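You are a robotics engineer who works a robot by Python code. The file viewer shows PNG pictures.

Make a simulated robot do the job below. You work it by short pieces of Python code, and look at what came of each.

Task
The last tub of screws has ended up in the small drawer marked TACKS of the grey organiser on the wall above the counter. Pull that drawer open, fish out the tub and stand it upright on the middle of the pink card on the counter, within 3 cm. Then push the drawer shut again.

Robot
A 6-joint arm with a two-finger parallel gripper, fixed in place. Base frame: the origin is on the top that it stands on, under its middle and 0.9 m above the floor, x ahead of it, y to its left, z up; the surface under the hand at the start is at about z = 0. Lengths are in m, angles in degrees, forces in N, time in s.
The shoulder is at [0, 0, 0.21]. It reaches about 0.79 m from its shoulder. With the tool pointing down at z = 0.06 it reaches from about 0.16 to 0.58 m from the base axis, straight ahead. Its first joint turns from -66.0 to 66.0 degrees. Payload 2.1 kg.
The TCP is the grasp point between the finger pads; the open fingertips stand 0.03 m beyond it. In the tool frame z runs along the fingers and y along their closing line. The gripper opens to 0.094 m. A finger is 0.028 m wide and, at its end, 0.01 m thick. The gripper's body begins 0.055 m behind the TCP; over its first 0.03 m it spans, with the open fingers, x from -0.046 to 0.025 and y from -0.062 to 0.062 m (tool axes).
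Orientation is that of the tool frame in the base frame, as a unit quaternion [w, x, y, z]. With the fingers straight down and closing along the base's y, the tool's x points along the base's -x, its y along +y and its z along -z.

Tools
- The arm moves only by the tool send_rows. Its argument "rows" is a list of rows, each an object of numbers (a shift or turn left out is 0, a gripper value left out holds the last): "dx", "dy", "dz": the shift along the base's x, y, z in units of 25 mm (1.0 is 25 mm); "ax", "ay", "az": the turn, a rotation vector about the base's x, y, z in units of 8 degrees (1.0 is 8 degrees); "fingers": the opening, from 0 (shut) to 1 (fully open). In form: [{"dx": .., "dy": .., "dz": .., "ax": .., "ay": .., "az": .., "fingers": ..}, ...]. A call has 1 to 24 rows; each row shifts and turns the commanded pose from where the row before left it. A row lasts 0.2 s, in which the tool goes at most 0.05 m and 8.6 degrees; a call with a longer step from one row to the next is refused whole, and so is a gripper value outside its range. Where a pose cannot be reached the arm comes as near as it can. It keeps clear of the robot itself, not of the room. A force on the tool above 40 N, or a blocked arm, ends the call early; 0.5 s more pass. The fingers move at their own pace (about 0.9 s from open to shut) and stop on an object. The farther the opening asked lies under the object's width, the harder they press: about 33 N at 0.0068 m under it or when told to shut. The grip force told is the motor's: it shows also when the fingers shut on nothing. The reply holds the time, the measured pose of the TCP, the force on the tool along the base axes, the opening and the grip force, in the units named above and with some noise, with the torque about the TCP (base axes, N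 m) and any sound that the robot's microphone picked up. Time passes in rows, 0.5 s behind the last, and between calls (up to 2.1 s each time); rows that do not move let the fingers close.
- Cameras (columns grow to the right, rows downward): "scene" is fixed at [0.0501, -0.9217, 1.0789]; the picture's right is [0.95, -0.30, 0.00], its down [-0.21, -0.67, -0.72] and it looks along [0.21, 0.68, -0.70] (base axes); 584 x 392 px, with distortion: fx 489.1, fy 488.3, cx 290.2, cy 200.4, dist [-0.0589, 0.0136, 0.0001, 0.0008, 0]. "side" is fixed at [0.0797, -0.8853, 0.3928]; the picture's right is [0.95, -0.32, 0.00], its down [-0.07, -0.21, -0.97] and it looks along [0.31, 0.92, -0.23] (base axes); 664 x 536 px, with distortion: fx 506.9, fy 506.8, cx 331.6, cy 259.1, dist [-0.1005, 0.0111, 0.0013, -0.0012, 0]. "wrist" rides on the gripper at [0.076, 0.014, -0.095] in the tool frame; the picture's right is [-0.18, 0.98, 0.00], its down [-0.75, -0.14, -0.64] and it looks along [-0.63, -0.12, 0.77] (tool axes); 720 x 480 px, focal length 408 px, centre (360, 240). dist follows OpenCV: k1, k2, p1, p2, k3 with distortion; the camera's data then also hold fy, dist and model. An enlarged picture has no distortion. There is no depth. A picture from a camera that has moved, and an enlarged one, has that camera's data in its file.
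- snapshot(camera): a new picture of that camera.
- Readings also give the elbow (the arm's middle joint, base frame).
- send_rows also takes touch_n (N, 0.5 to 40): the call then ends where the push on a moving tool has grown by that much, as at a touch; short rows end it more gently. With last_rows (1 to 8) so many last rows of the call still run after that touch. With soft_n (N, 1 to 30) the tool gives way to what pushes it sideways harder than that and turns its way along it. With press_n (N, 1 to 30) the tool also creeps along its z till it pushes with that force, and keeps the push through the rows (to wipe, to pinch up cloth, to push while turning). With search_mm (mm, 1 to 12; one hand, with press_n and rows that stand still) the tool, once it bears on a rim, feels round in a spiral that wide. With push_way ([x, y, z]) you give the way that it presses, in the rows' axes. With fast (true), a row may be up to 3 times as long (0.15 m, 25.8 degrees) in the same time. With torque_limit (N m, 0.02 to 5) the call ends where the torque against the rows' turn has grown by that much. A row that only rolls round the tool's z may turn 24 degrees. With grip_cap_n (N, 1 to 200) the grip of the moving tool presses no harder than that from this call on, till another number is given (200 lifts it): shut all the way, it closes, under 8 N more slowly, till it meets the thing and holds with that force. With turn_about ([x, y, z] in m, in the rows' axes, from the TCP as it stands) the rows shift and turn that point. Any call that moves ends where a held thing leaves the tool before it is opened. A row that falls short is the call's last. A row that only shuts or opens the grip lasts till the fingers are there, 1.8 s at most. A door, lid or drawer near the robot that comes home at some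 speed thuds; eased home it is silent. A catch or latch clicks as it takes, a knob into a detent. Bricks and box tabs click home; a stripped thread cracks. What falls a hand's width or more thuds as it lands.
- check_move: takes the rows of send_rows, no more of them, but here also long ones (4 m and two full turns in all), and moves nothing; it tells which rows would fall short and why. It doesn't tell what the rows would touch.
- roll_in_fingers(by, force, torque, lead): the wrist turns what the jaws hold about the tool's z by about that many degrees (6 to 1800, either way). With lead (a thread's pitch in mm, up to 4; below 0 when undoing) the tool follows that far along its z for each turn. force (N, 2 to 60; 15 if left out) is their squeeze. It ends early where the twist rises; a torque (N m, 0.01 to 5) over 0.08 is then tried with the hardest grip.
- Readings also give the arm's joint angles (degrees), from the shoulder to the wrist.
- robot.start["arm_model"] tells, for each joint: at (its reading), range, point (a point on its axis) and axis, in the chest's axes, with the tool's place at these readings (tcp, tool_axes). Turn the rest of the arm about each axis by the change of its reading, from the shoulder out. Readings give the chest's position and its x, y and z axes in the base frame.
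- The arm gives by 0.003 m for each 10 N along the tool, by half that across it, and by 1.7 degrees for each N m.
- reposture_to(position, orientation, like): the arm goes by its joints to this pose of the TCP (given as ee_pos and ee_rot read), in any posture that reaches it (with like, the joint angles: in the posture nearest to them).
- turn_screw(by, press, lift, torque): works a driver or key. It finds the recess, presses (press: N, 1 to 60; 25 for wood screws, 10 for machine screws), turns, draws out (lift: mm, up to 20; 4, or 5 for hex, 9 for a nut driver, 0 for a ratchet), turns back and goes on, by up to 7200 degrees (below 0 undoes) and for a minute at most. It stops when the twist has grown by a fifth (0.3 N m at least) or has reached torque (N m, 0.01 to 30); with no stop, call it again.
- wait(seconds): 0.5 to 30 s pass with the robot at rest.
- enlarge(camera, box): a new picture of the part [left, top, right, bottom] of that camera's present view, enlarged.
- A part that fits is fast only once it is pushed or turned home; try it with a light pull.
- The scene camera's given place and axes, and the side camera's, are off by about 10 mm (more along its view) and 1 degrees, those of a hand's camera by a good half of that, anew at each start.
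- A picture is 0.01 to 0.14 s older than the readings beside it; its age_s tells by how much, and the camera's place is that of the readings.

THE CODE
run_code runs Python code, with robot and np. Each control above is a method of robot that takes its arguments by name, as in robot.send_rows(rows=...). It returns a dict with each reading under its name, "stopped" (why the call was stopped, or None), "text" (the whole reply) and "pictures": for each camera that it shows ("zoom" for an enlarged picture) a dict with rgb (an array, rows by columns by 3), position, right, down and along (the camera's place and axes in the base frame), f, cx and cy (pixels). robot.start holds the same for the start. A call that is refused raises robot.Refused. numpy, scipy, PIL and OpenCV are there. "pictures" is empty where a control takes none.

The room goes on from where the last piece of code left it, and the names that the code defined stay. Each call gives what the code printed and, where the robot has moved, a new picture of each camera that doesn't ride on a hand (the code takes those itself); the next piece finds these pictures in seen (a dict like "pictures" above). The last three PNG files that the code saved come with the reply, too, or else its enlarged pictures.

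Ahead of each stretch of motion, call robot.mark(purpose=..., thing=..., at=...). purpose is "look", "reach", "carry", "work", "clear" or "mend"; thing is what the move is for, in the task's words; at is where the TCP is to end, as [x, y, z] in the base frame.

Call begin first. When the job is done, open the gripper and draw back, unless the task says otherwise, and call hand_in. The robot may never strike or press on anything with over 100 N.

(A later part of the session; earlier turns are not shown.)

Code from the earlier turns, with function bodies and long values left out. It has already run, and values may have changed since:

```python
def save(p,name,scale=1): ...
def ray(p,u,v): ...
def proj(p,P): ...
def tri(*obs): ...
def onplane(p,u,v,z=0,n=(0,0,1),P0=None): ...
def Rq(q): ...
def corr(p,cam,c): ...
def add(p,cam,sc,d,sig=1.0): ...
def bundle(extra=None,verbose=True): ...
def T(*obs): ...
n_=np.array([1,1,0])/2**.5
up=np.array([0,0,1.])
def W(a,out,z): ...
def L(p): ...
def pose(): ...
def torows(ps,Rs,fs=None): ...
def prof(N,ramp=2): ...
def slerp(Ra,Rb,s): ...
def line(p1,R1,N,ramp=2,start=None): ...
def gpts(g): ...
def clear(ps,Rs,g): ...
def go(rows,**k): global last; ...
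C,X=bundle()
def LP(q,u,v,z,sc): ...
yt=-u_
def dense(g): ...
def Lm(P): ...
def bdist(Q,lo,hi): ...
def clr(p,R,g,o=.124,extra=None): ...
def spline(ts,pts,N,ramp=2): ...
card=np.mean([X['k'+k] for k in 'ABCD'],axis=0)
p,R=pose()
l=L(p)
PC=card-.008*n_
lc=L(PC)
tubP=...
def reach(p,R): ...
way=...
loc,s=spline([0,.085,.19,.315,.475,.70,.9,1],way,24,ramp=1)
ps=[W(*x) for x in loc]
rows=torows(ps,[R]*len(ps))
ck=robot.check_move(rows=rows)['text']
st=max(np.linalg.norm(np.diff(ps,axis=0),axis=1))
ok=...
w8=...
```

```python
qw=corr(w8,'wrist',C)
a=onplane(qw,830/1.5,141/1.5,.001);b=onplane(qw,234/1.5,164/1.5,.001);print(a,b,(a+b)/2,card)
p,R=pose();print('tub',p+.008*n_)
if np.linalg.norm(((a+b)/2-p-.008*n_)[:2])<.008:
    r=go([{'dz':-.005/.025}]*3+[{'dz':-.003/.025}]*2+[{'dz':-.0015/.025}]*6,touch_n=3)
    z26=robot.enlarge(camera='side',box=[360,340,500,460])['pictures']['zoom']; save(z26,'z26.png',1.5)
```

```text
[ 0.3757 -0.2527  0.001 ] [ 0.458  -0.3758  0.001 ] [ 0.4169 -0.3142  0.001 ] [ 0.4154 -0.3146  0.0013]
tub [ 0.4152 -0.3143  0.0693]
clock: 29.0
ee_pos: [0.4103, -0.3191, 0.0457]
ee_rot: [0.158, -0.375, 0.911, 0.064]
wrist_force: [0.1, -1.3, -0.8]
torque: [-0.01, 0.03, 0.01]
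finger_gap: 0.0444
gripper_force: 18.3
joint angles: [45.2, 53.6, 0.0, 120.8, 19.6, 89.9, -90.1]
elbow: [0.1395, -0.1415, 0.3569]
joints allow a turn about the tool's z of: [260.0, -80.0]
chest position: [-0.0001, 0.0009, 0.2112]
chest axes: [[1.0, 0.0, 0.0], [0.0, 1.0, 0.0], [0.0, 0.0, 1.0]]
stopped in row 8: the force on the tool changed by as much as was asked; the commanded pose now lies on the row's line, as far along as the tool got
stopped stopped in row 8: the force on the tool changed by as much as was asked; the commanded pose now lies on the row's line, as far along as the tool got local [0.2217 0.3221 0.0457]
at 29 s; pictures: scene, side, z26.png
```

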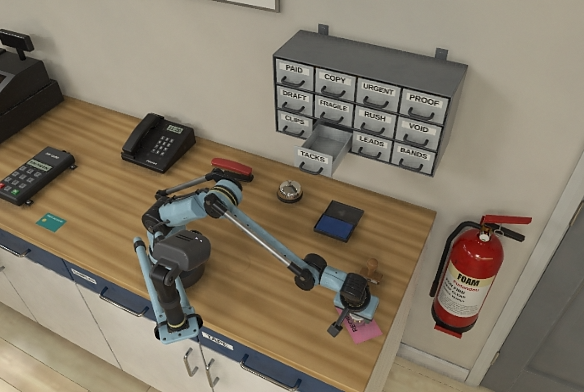

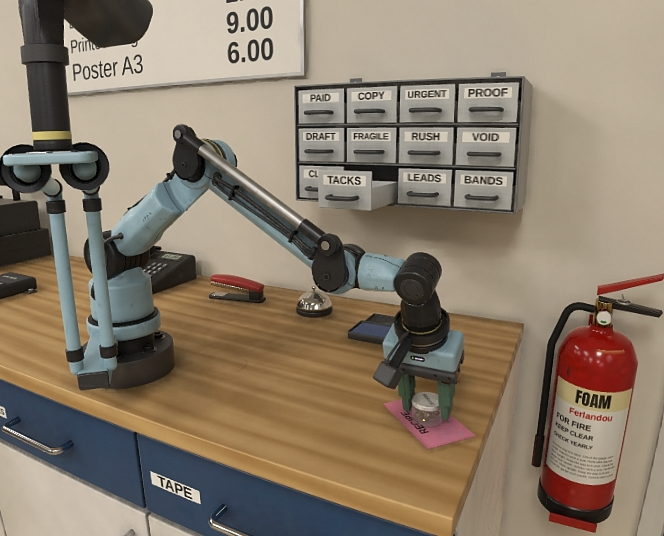

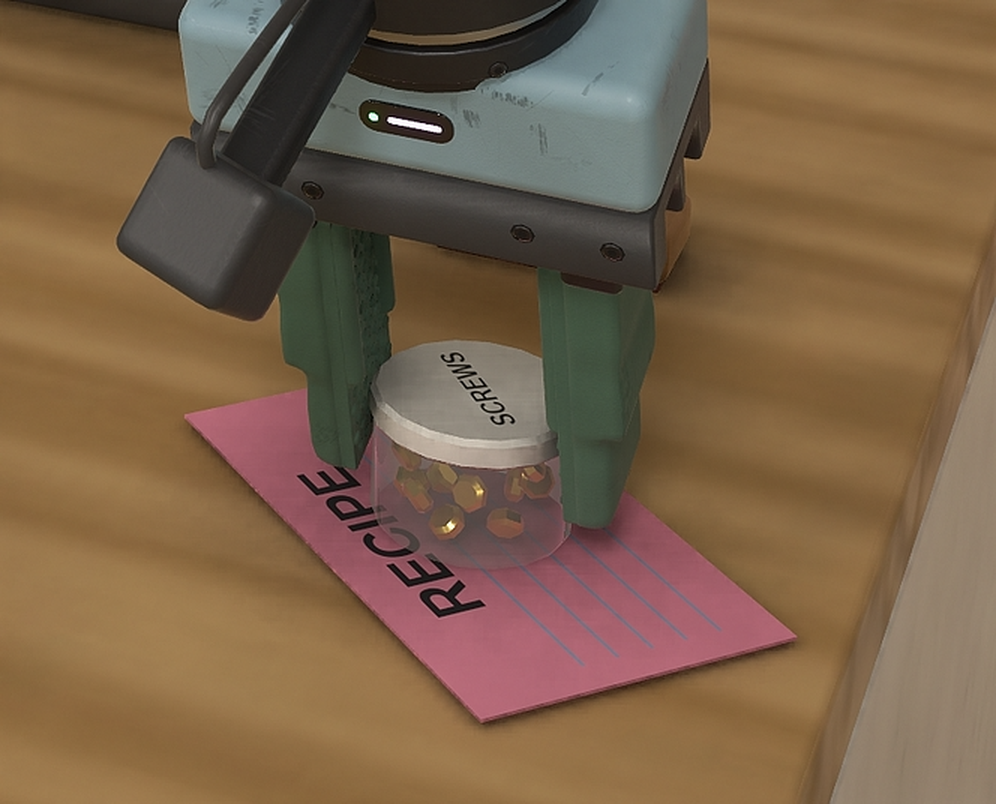

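```python
th=np.radians(55)
zp=-up*np.cos(th)+n_*np.sin(th);RP=np.array([np.cross(yt,zp),yt,zp]).T
def pushTCP(o): return W(0,o,.323)-RP@np.array([-.0135,0,.03])
p,R=pose();l=L(p);le=L(pushTCP(.137))
way=[l,l+[0,.005,.05],(.16,.295,.2),(.05,.235,.315),le+[.003,.025,0],le]
loc,s=spline([0,.16,.42,.72,.89,1],way,18,ramp=1)
ps=[W(*x) for x in loc];Rs=[slerp(R,RP,t) for t in np.clip((s-.14)/.72,0,1)]
fs=[None]*6+[.15]*13
rows=torows(ps,Rs,fs)
ck=robot.check_move(rows=rows+torows([ps[-1],pushTCP(.06),pushTCP(0)],[RP]*3))['text'];st=max(np.linalg.norm(np.diff(ps,axis=0),axis=1))
ok=np.min([clr(a,b,.05) for a,b in zip(ps,Rs)],axis=0)
print(ck,st,ok,clr(pushTCP(0),RP,.014,o=0))
if ok.min()>.01 and 'every row is in reach' in ck and st<.05:
    robot.mark(purpose='clear',thing='tub of screws',at=ps[3].tolist())
    r=go([{'fingers':.75}])
    if r['finger_gap']>.06:
        robot.mark(purpose='reach',thing='front of the drawer marked TACKS',at=ps[-1].tolist())
        r=go(rows)
    w9=robot.snapshot(camera='wrist')['pictures']['wrist'];save(w9,'w9.png')
    z27=robot.enlarge(camera='side',box=[360,340,500,460])['pictures']['zoom']; save(z27,'z27.png',1.5)
    z28=robot.enlarge(camera='side',box=[290,135,410,235])['pictures']['zoom']; save(z28,'z28.png',1.5)
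```

```text
every row is in reach 0.037437934608136686 [0.0127 0.0065 0.1133 0.1367] [0.     0.0065 0.0143 0.    ]
at 29 s; pictures: scene, side
```

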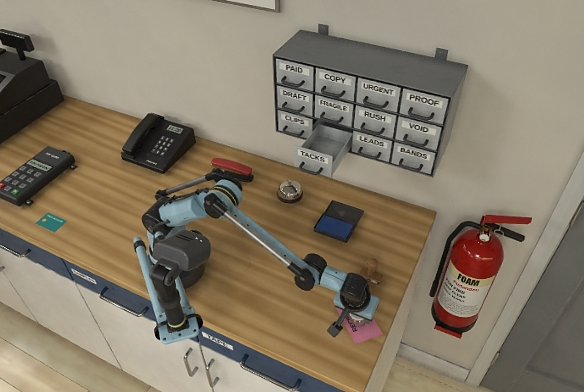

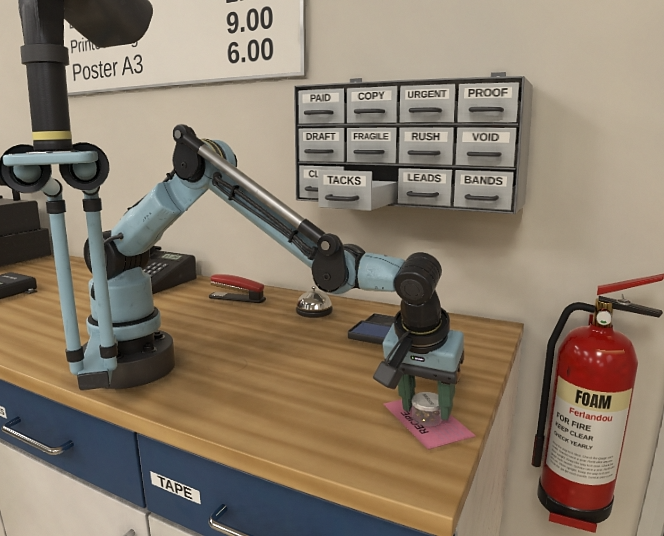

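```python
def pushTCP(o): return W(0,o,.326)-RP@np.array([-.0135,0,.03])
le=L(pushTCP(.134))
way=[l,l+[0,.005,.05],(.16,.295,.2),(.05,.235,.318),le+[.003,.025,0],le]
loc,s=spline([0,.16,.42,.72,.89,1],way,18,ramp=1)
ps=[W(*x) for x in loc]
rows=torows(ps,Rs,fs)
print(np.min([clr(a,b,.05) for a,b in zip(ps,Rs)],axis=0),clr(pushTCP(0),RP,.014,o=0))
robot.mark(purpose='clear',thing='tub of screws',at=ps[3].tolist())
r=go([{'fingers':.75}])
if r['finger_gap']>.06:
    robot.mark(purpose='reach',thing='front of the drawer marked TACKS',at=ps[-1].tolist())
    r=go(rows)
w9=robot.snapshot(camera='wrist')['pictures']['wrist'];save(w9,'w9.png')
z27=robot.enlarge(camera='side',box=[360,340,500,460])['pictures']['zoom']; save(z27,'z27.png',1.5)
z28=robot.enlarge(camera='side',box=[290,135,410,235])['pictures']['zoom']; save(z28,'z28.png',1.5)
```

```text
[0.0097 0.0095 0.1095 0.1337] [0.     0.0095 0.0125 0.    ]
clock: 29.8
ee_pos: [0.4103, -0.3191, 0.0457]
ee_rot: [0.158, -0.375, 0.911, 0.064]
wrist_force: [-0.3, 0.5, 0.4]
mean force: [-0.07, 0.07, 0.12]
torque: [-0.05, 0.01, -0.03]
finger_gap: 0.0699
gripper_force: 0.1
joint angles: [45.2, 53.6, 0.0, 120.8, 19.6, 89.9, -90.1]
elbow: [0.1395, -0.1415, 0.3569]
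joints allow a turn about the tool's z of: [260.0, -80.0]
chest position: [-0.0001, 0.0009, 0.2112]
chest axes: [[1.0, 0.0, 0.0], [0.0, 1.0, 0.0], [0.0, 0.0, 1.0]]
stopped None local [0.2217 0.3221 0.0457]
clock: 34.0
ee_pos: [0.3636, -0.053, 0.3326]
ee_rot: [0.427, -0.339, 0.819, 0.179]
wrist_force: [-0.3, 0.3, 0.3]
torque: [0.01, -0.02, 0.02]
finger_gap: 0.0133
gripper_force: 0.0
joint angles: [33.7, -11.2, 0.0, 92.6, 54.7, 80.8, -83.4]
elbow: [-0.0393, 0.026, 0.4545]
joints allow a turn about the tool's z of: [250.0, -80.0]
chest position: [-0.0001, 0.0009, 0.2112]
chest axes: [[1.0, 0.0, 0.0], [0.0, 1.0, 0.0], [0.0, 0.0, 1.0]]
stopped None local [0.0005 0.1669 0.3326]
at 34 s; pictures: scene, side, w9.png, z27.png, z28.png
```

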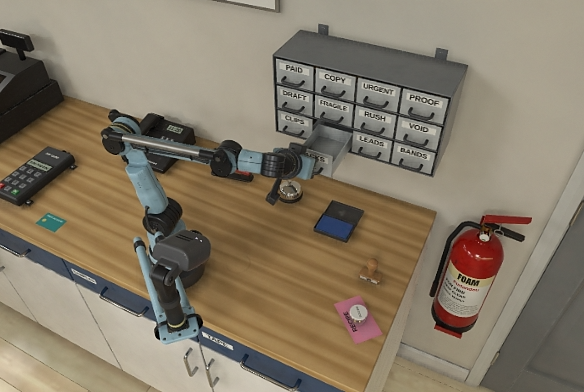

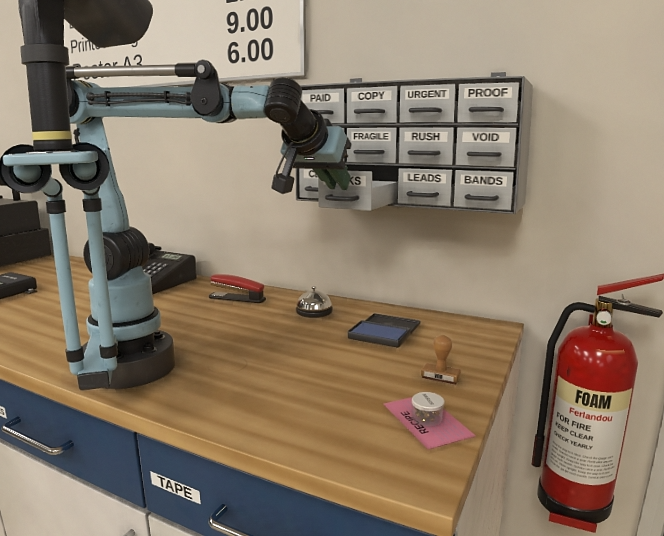

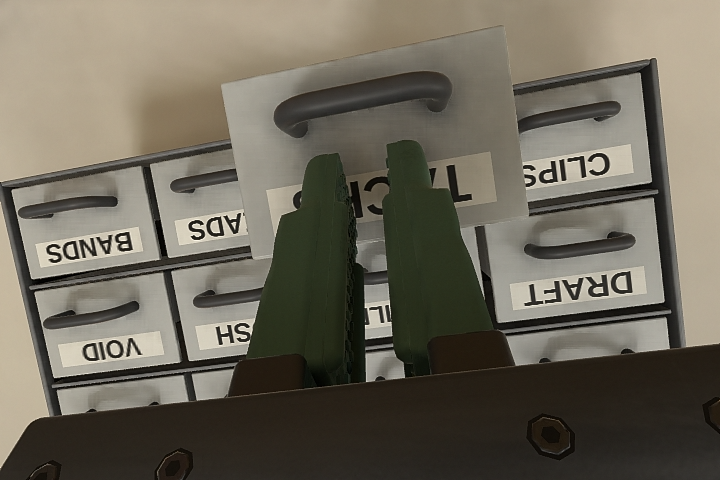

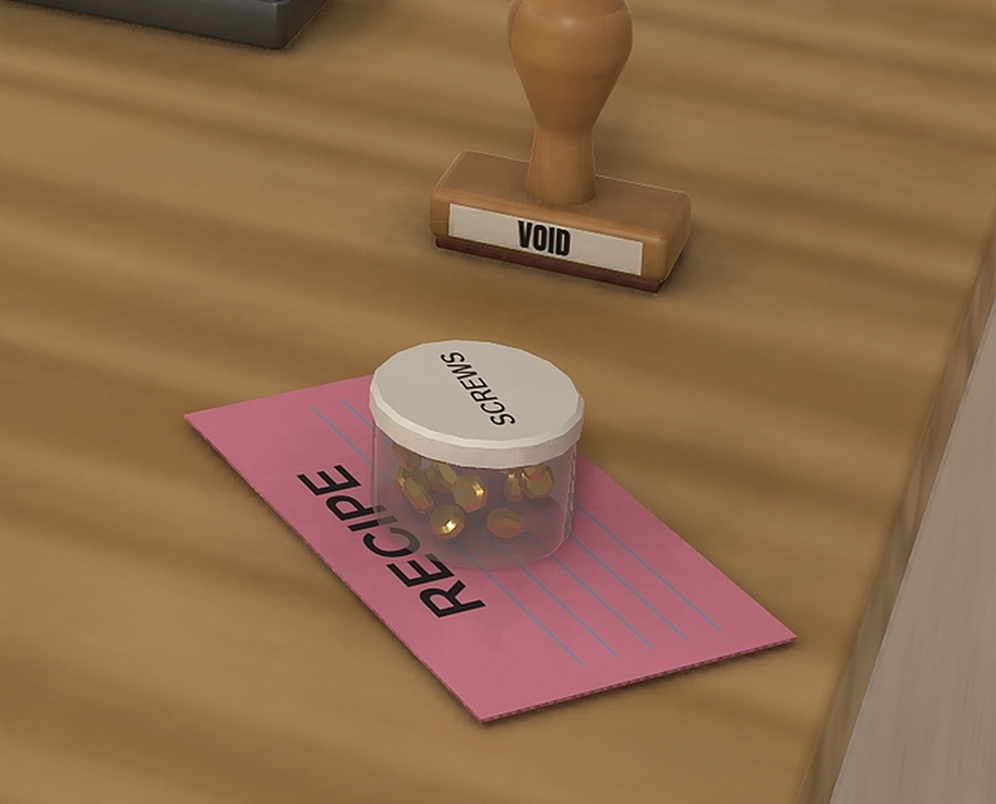

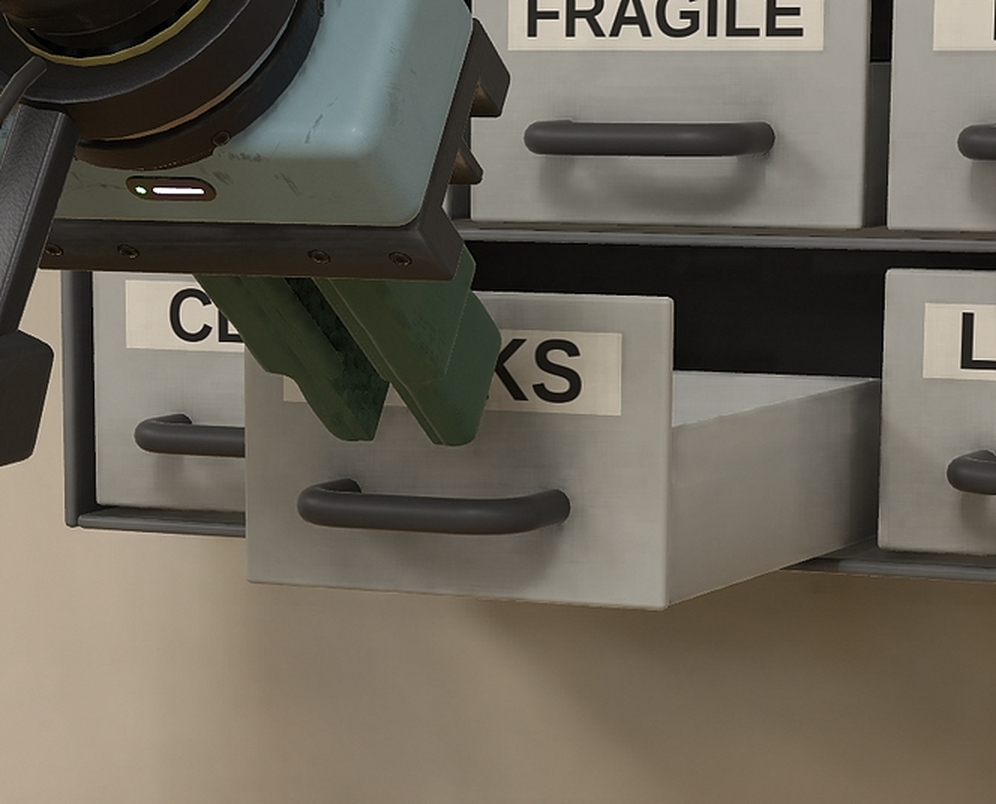

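```python
p,R=pose()
steps=[.005]*3+[.01]*10+[.005]*2+[.003]*2+[.0015]*6
print(sum(steps))
ps=[p+n_*d for d in np.r_[0,np.cumsum(steps)]]
robot.mark(purpose='work',thing='push the drawer marked TACKS shut',at=pushTCP(0).tolist())
r=go(torows(ps,[R]*len(ps)),touch_n=8)
w10=robot.snapshot(camera='wrist')['pictures']['wrist'];save(w10,'w10.png')
z29=robot.enlarge(camera='side',box=[320,145,425,225])['pictures']['zoom']; save(z29,'z29.png',1.5)
```

```text
0.14
clock: 41.1
ee_pos: [0.4596, 0.042, 0.3333]
ee_rot: [0.427, -0.339, 0.819, 0.179]
wrist_force: [-0.7, -1.1, -0.2]
torque: [0.0, 0.03, 0.02]
finger_gap: 0.0133
gripper_force: 0.1
joint angles: [11.7, 0.7, 0.0, 93.6, 50.3, 63.3, -69.4]
elbow: [0.0002, -0.0011, 0.4609]
joints allow a turn about the tool's z of: [240.0, -100.0]
chest position: [-0.0001, 0.0009, 0.2112]
chest axes: [[1.0, 0.0, 0.0], [0.0, 1.0, 0.0], [0.0, 0.0, 1.0]]
stopped in row 23: the force on the tool changed by as much as was asked; the commanded pose now lies on the row's line, as far along as the tool got
stopped stopped in row 23: the force on the tool changed by as much as was asked; the commanded pose now lies on the row's line, as far along as the tool got local [0.0012 0.0319 0.3333]
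at 41 s; pictures: scene, side, w10.png, z29.png
```

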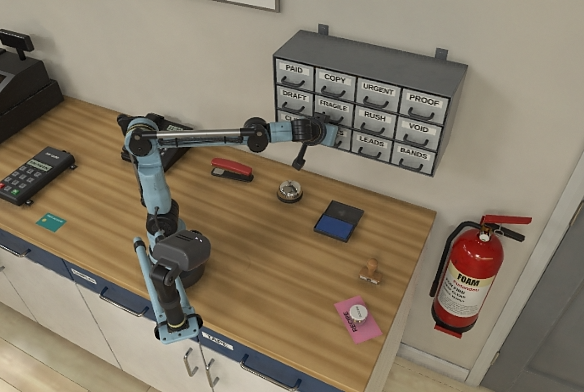

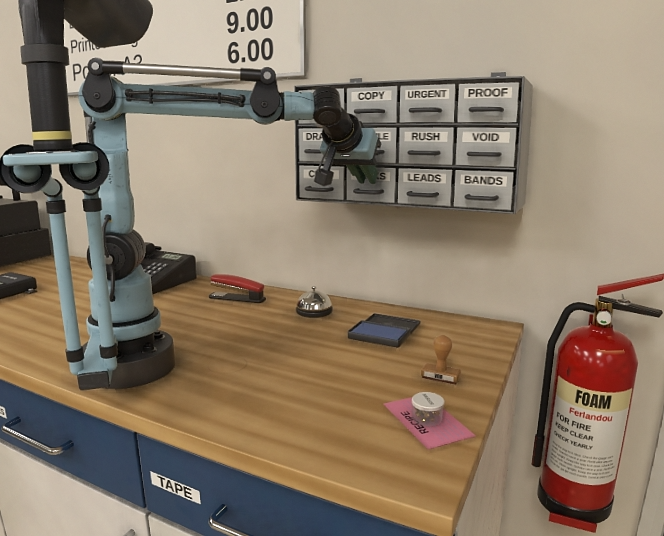

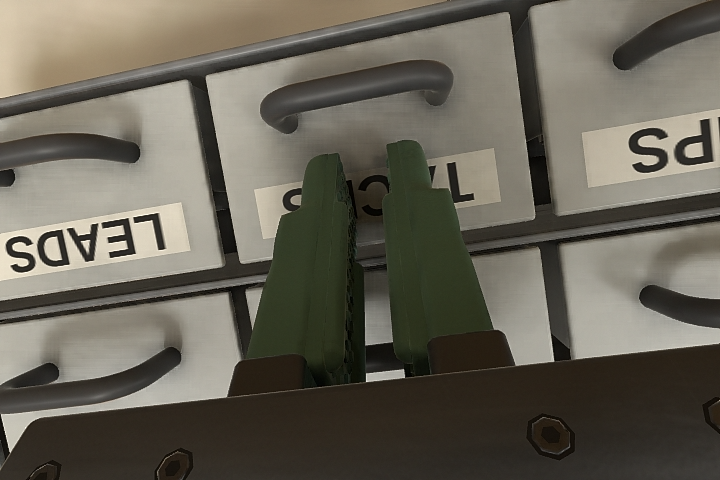

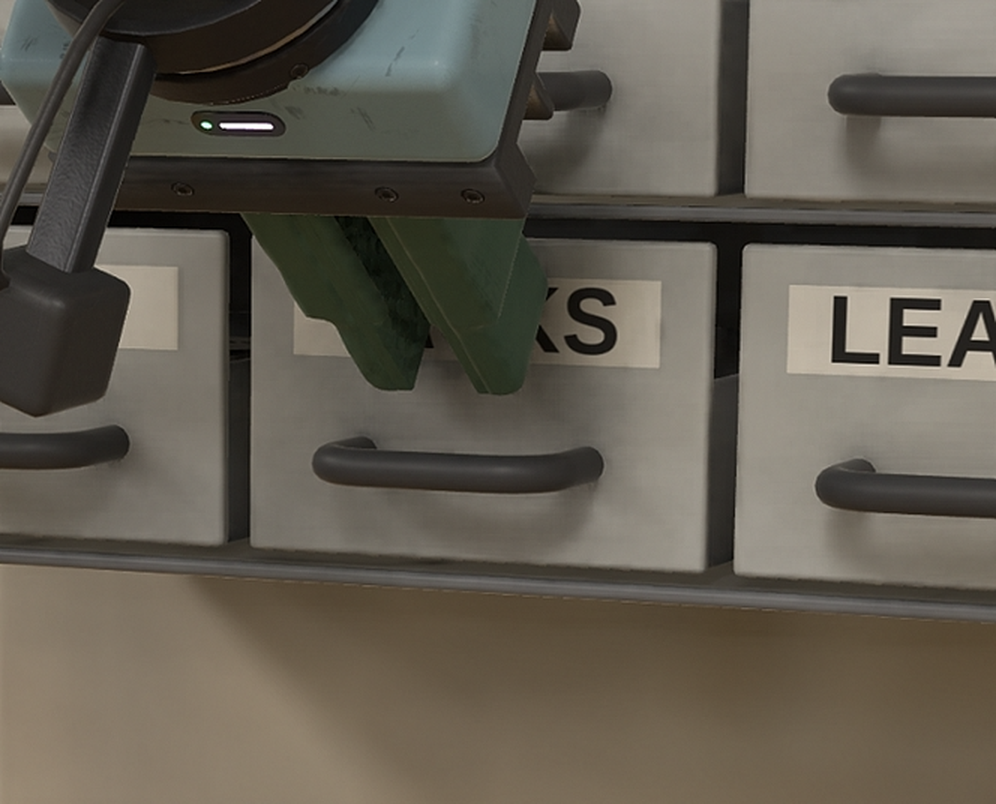

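```python
p,R=pose();tgt=p-.14*n_+.05*up
ps,Rs=line(tgt,R,7)
robot.mark(purpose='clear',thing='drawer marked TACKS',at=tgt.tolist())
r=go(torows(ps,Rs,[None,None,None,1,1,1,1,1]))
z30=robot.enlarge(camera='side',box=[280,60,550,230])['pictures']['zoom']; save(z30,'z30.png')
z31=robot.enlarge(camera='scene',box=[290,190,410,355])['pictures']['zoom']; save(z31,'z31.png',2)
w11=robot.snapshot(camera='wrist');print(w11.get('finger_gap'));save(w11['pictures']['wrist'],'w11.png')
c=onplane(corr(z27,'side',C),477/1.5,391/1.5,.033);print('tub',c,'off card middle',np.linalg.norm((c-card)[:2]))
```

```text
clock: 43.0
ee_pos: [0.3589, -0.0564, 0.3832]
ee_rot: [0.427, -0.341, 0.819, 0.176]
wrist_force: [0.5, 0.5, -0.4]
torque: [0.04, 0.02, -0.01]
finger_gap: 0.0937
gripper_force: 0.0
joint angles: [34.8, -11.0, 0.0, 80.9, 54.6, 81.8, -84.4]
elbow: [-0.0382, 0.0284, 0.4521]
joints allow a turn about the tool's z of: [250.0, -80.0]
chest position: [-0.0001, 0.0009, 0.2112]
chest axes: [[1.0, 0.0, 0.0], [0.0, 1.0, 0.0], [0.0, 0.0, 1.0]]
stopped None local [-0.0004  0.1727  0.3832]
None
tub [ 0.4146 -0.3155  0.033 ] off card middle 0.0011615552470406756
at 43 s; pictures: scene, side, z30.png, z31.png, w11.png
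```

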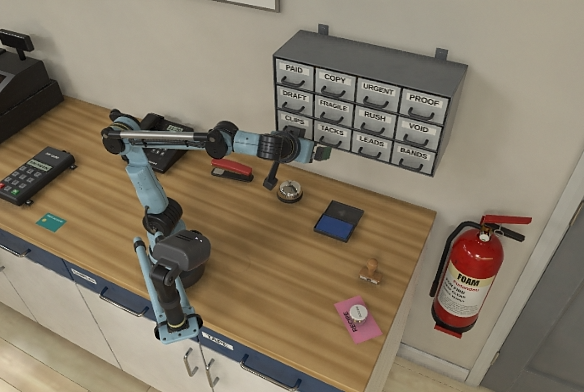

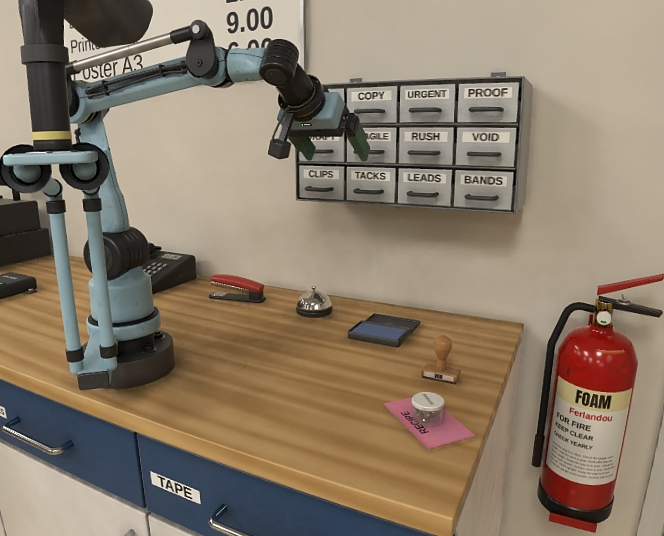

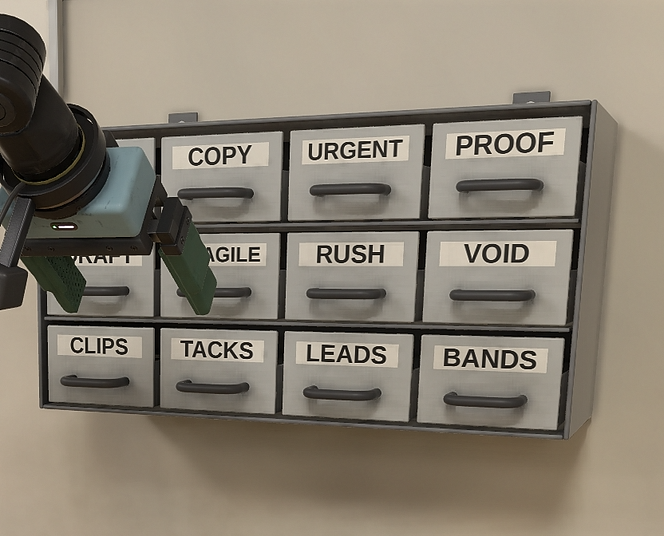

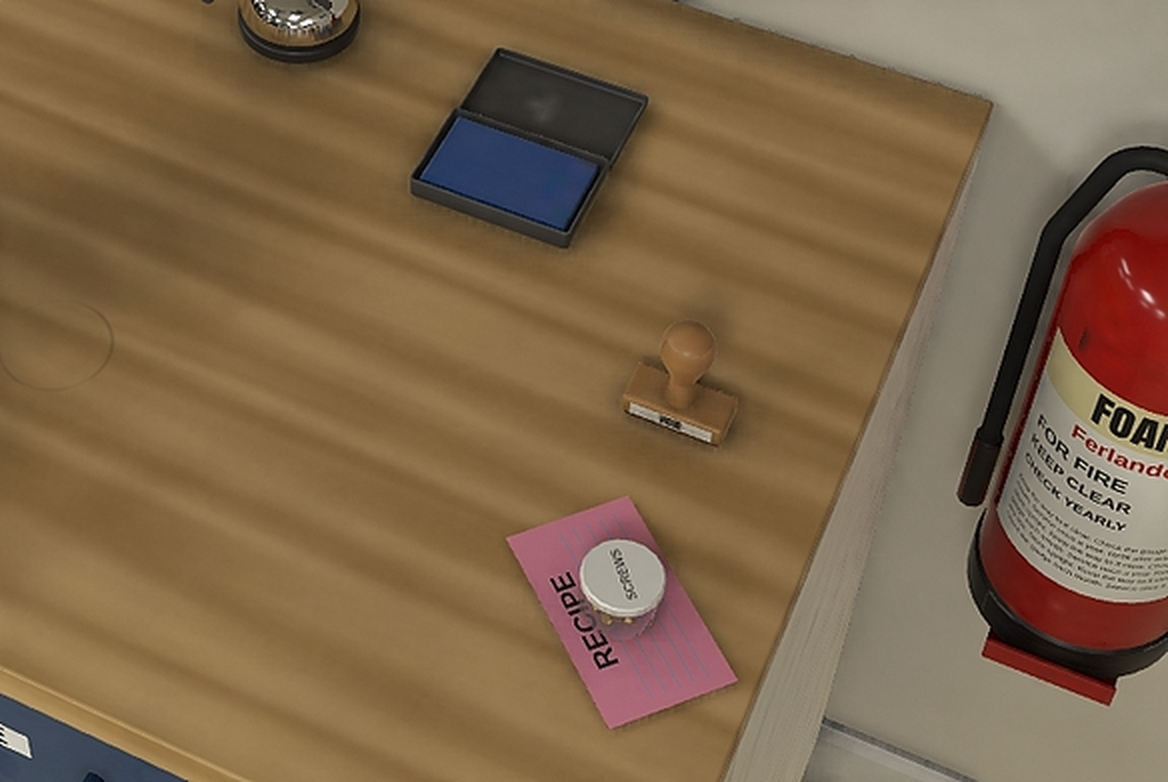

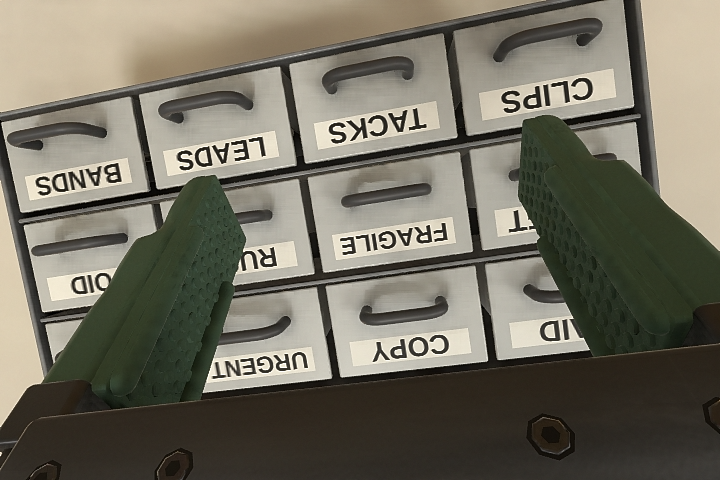

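Request:
hand_in()

```text
Handed in.
```

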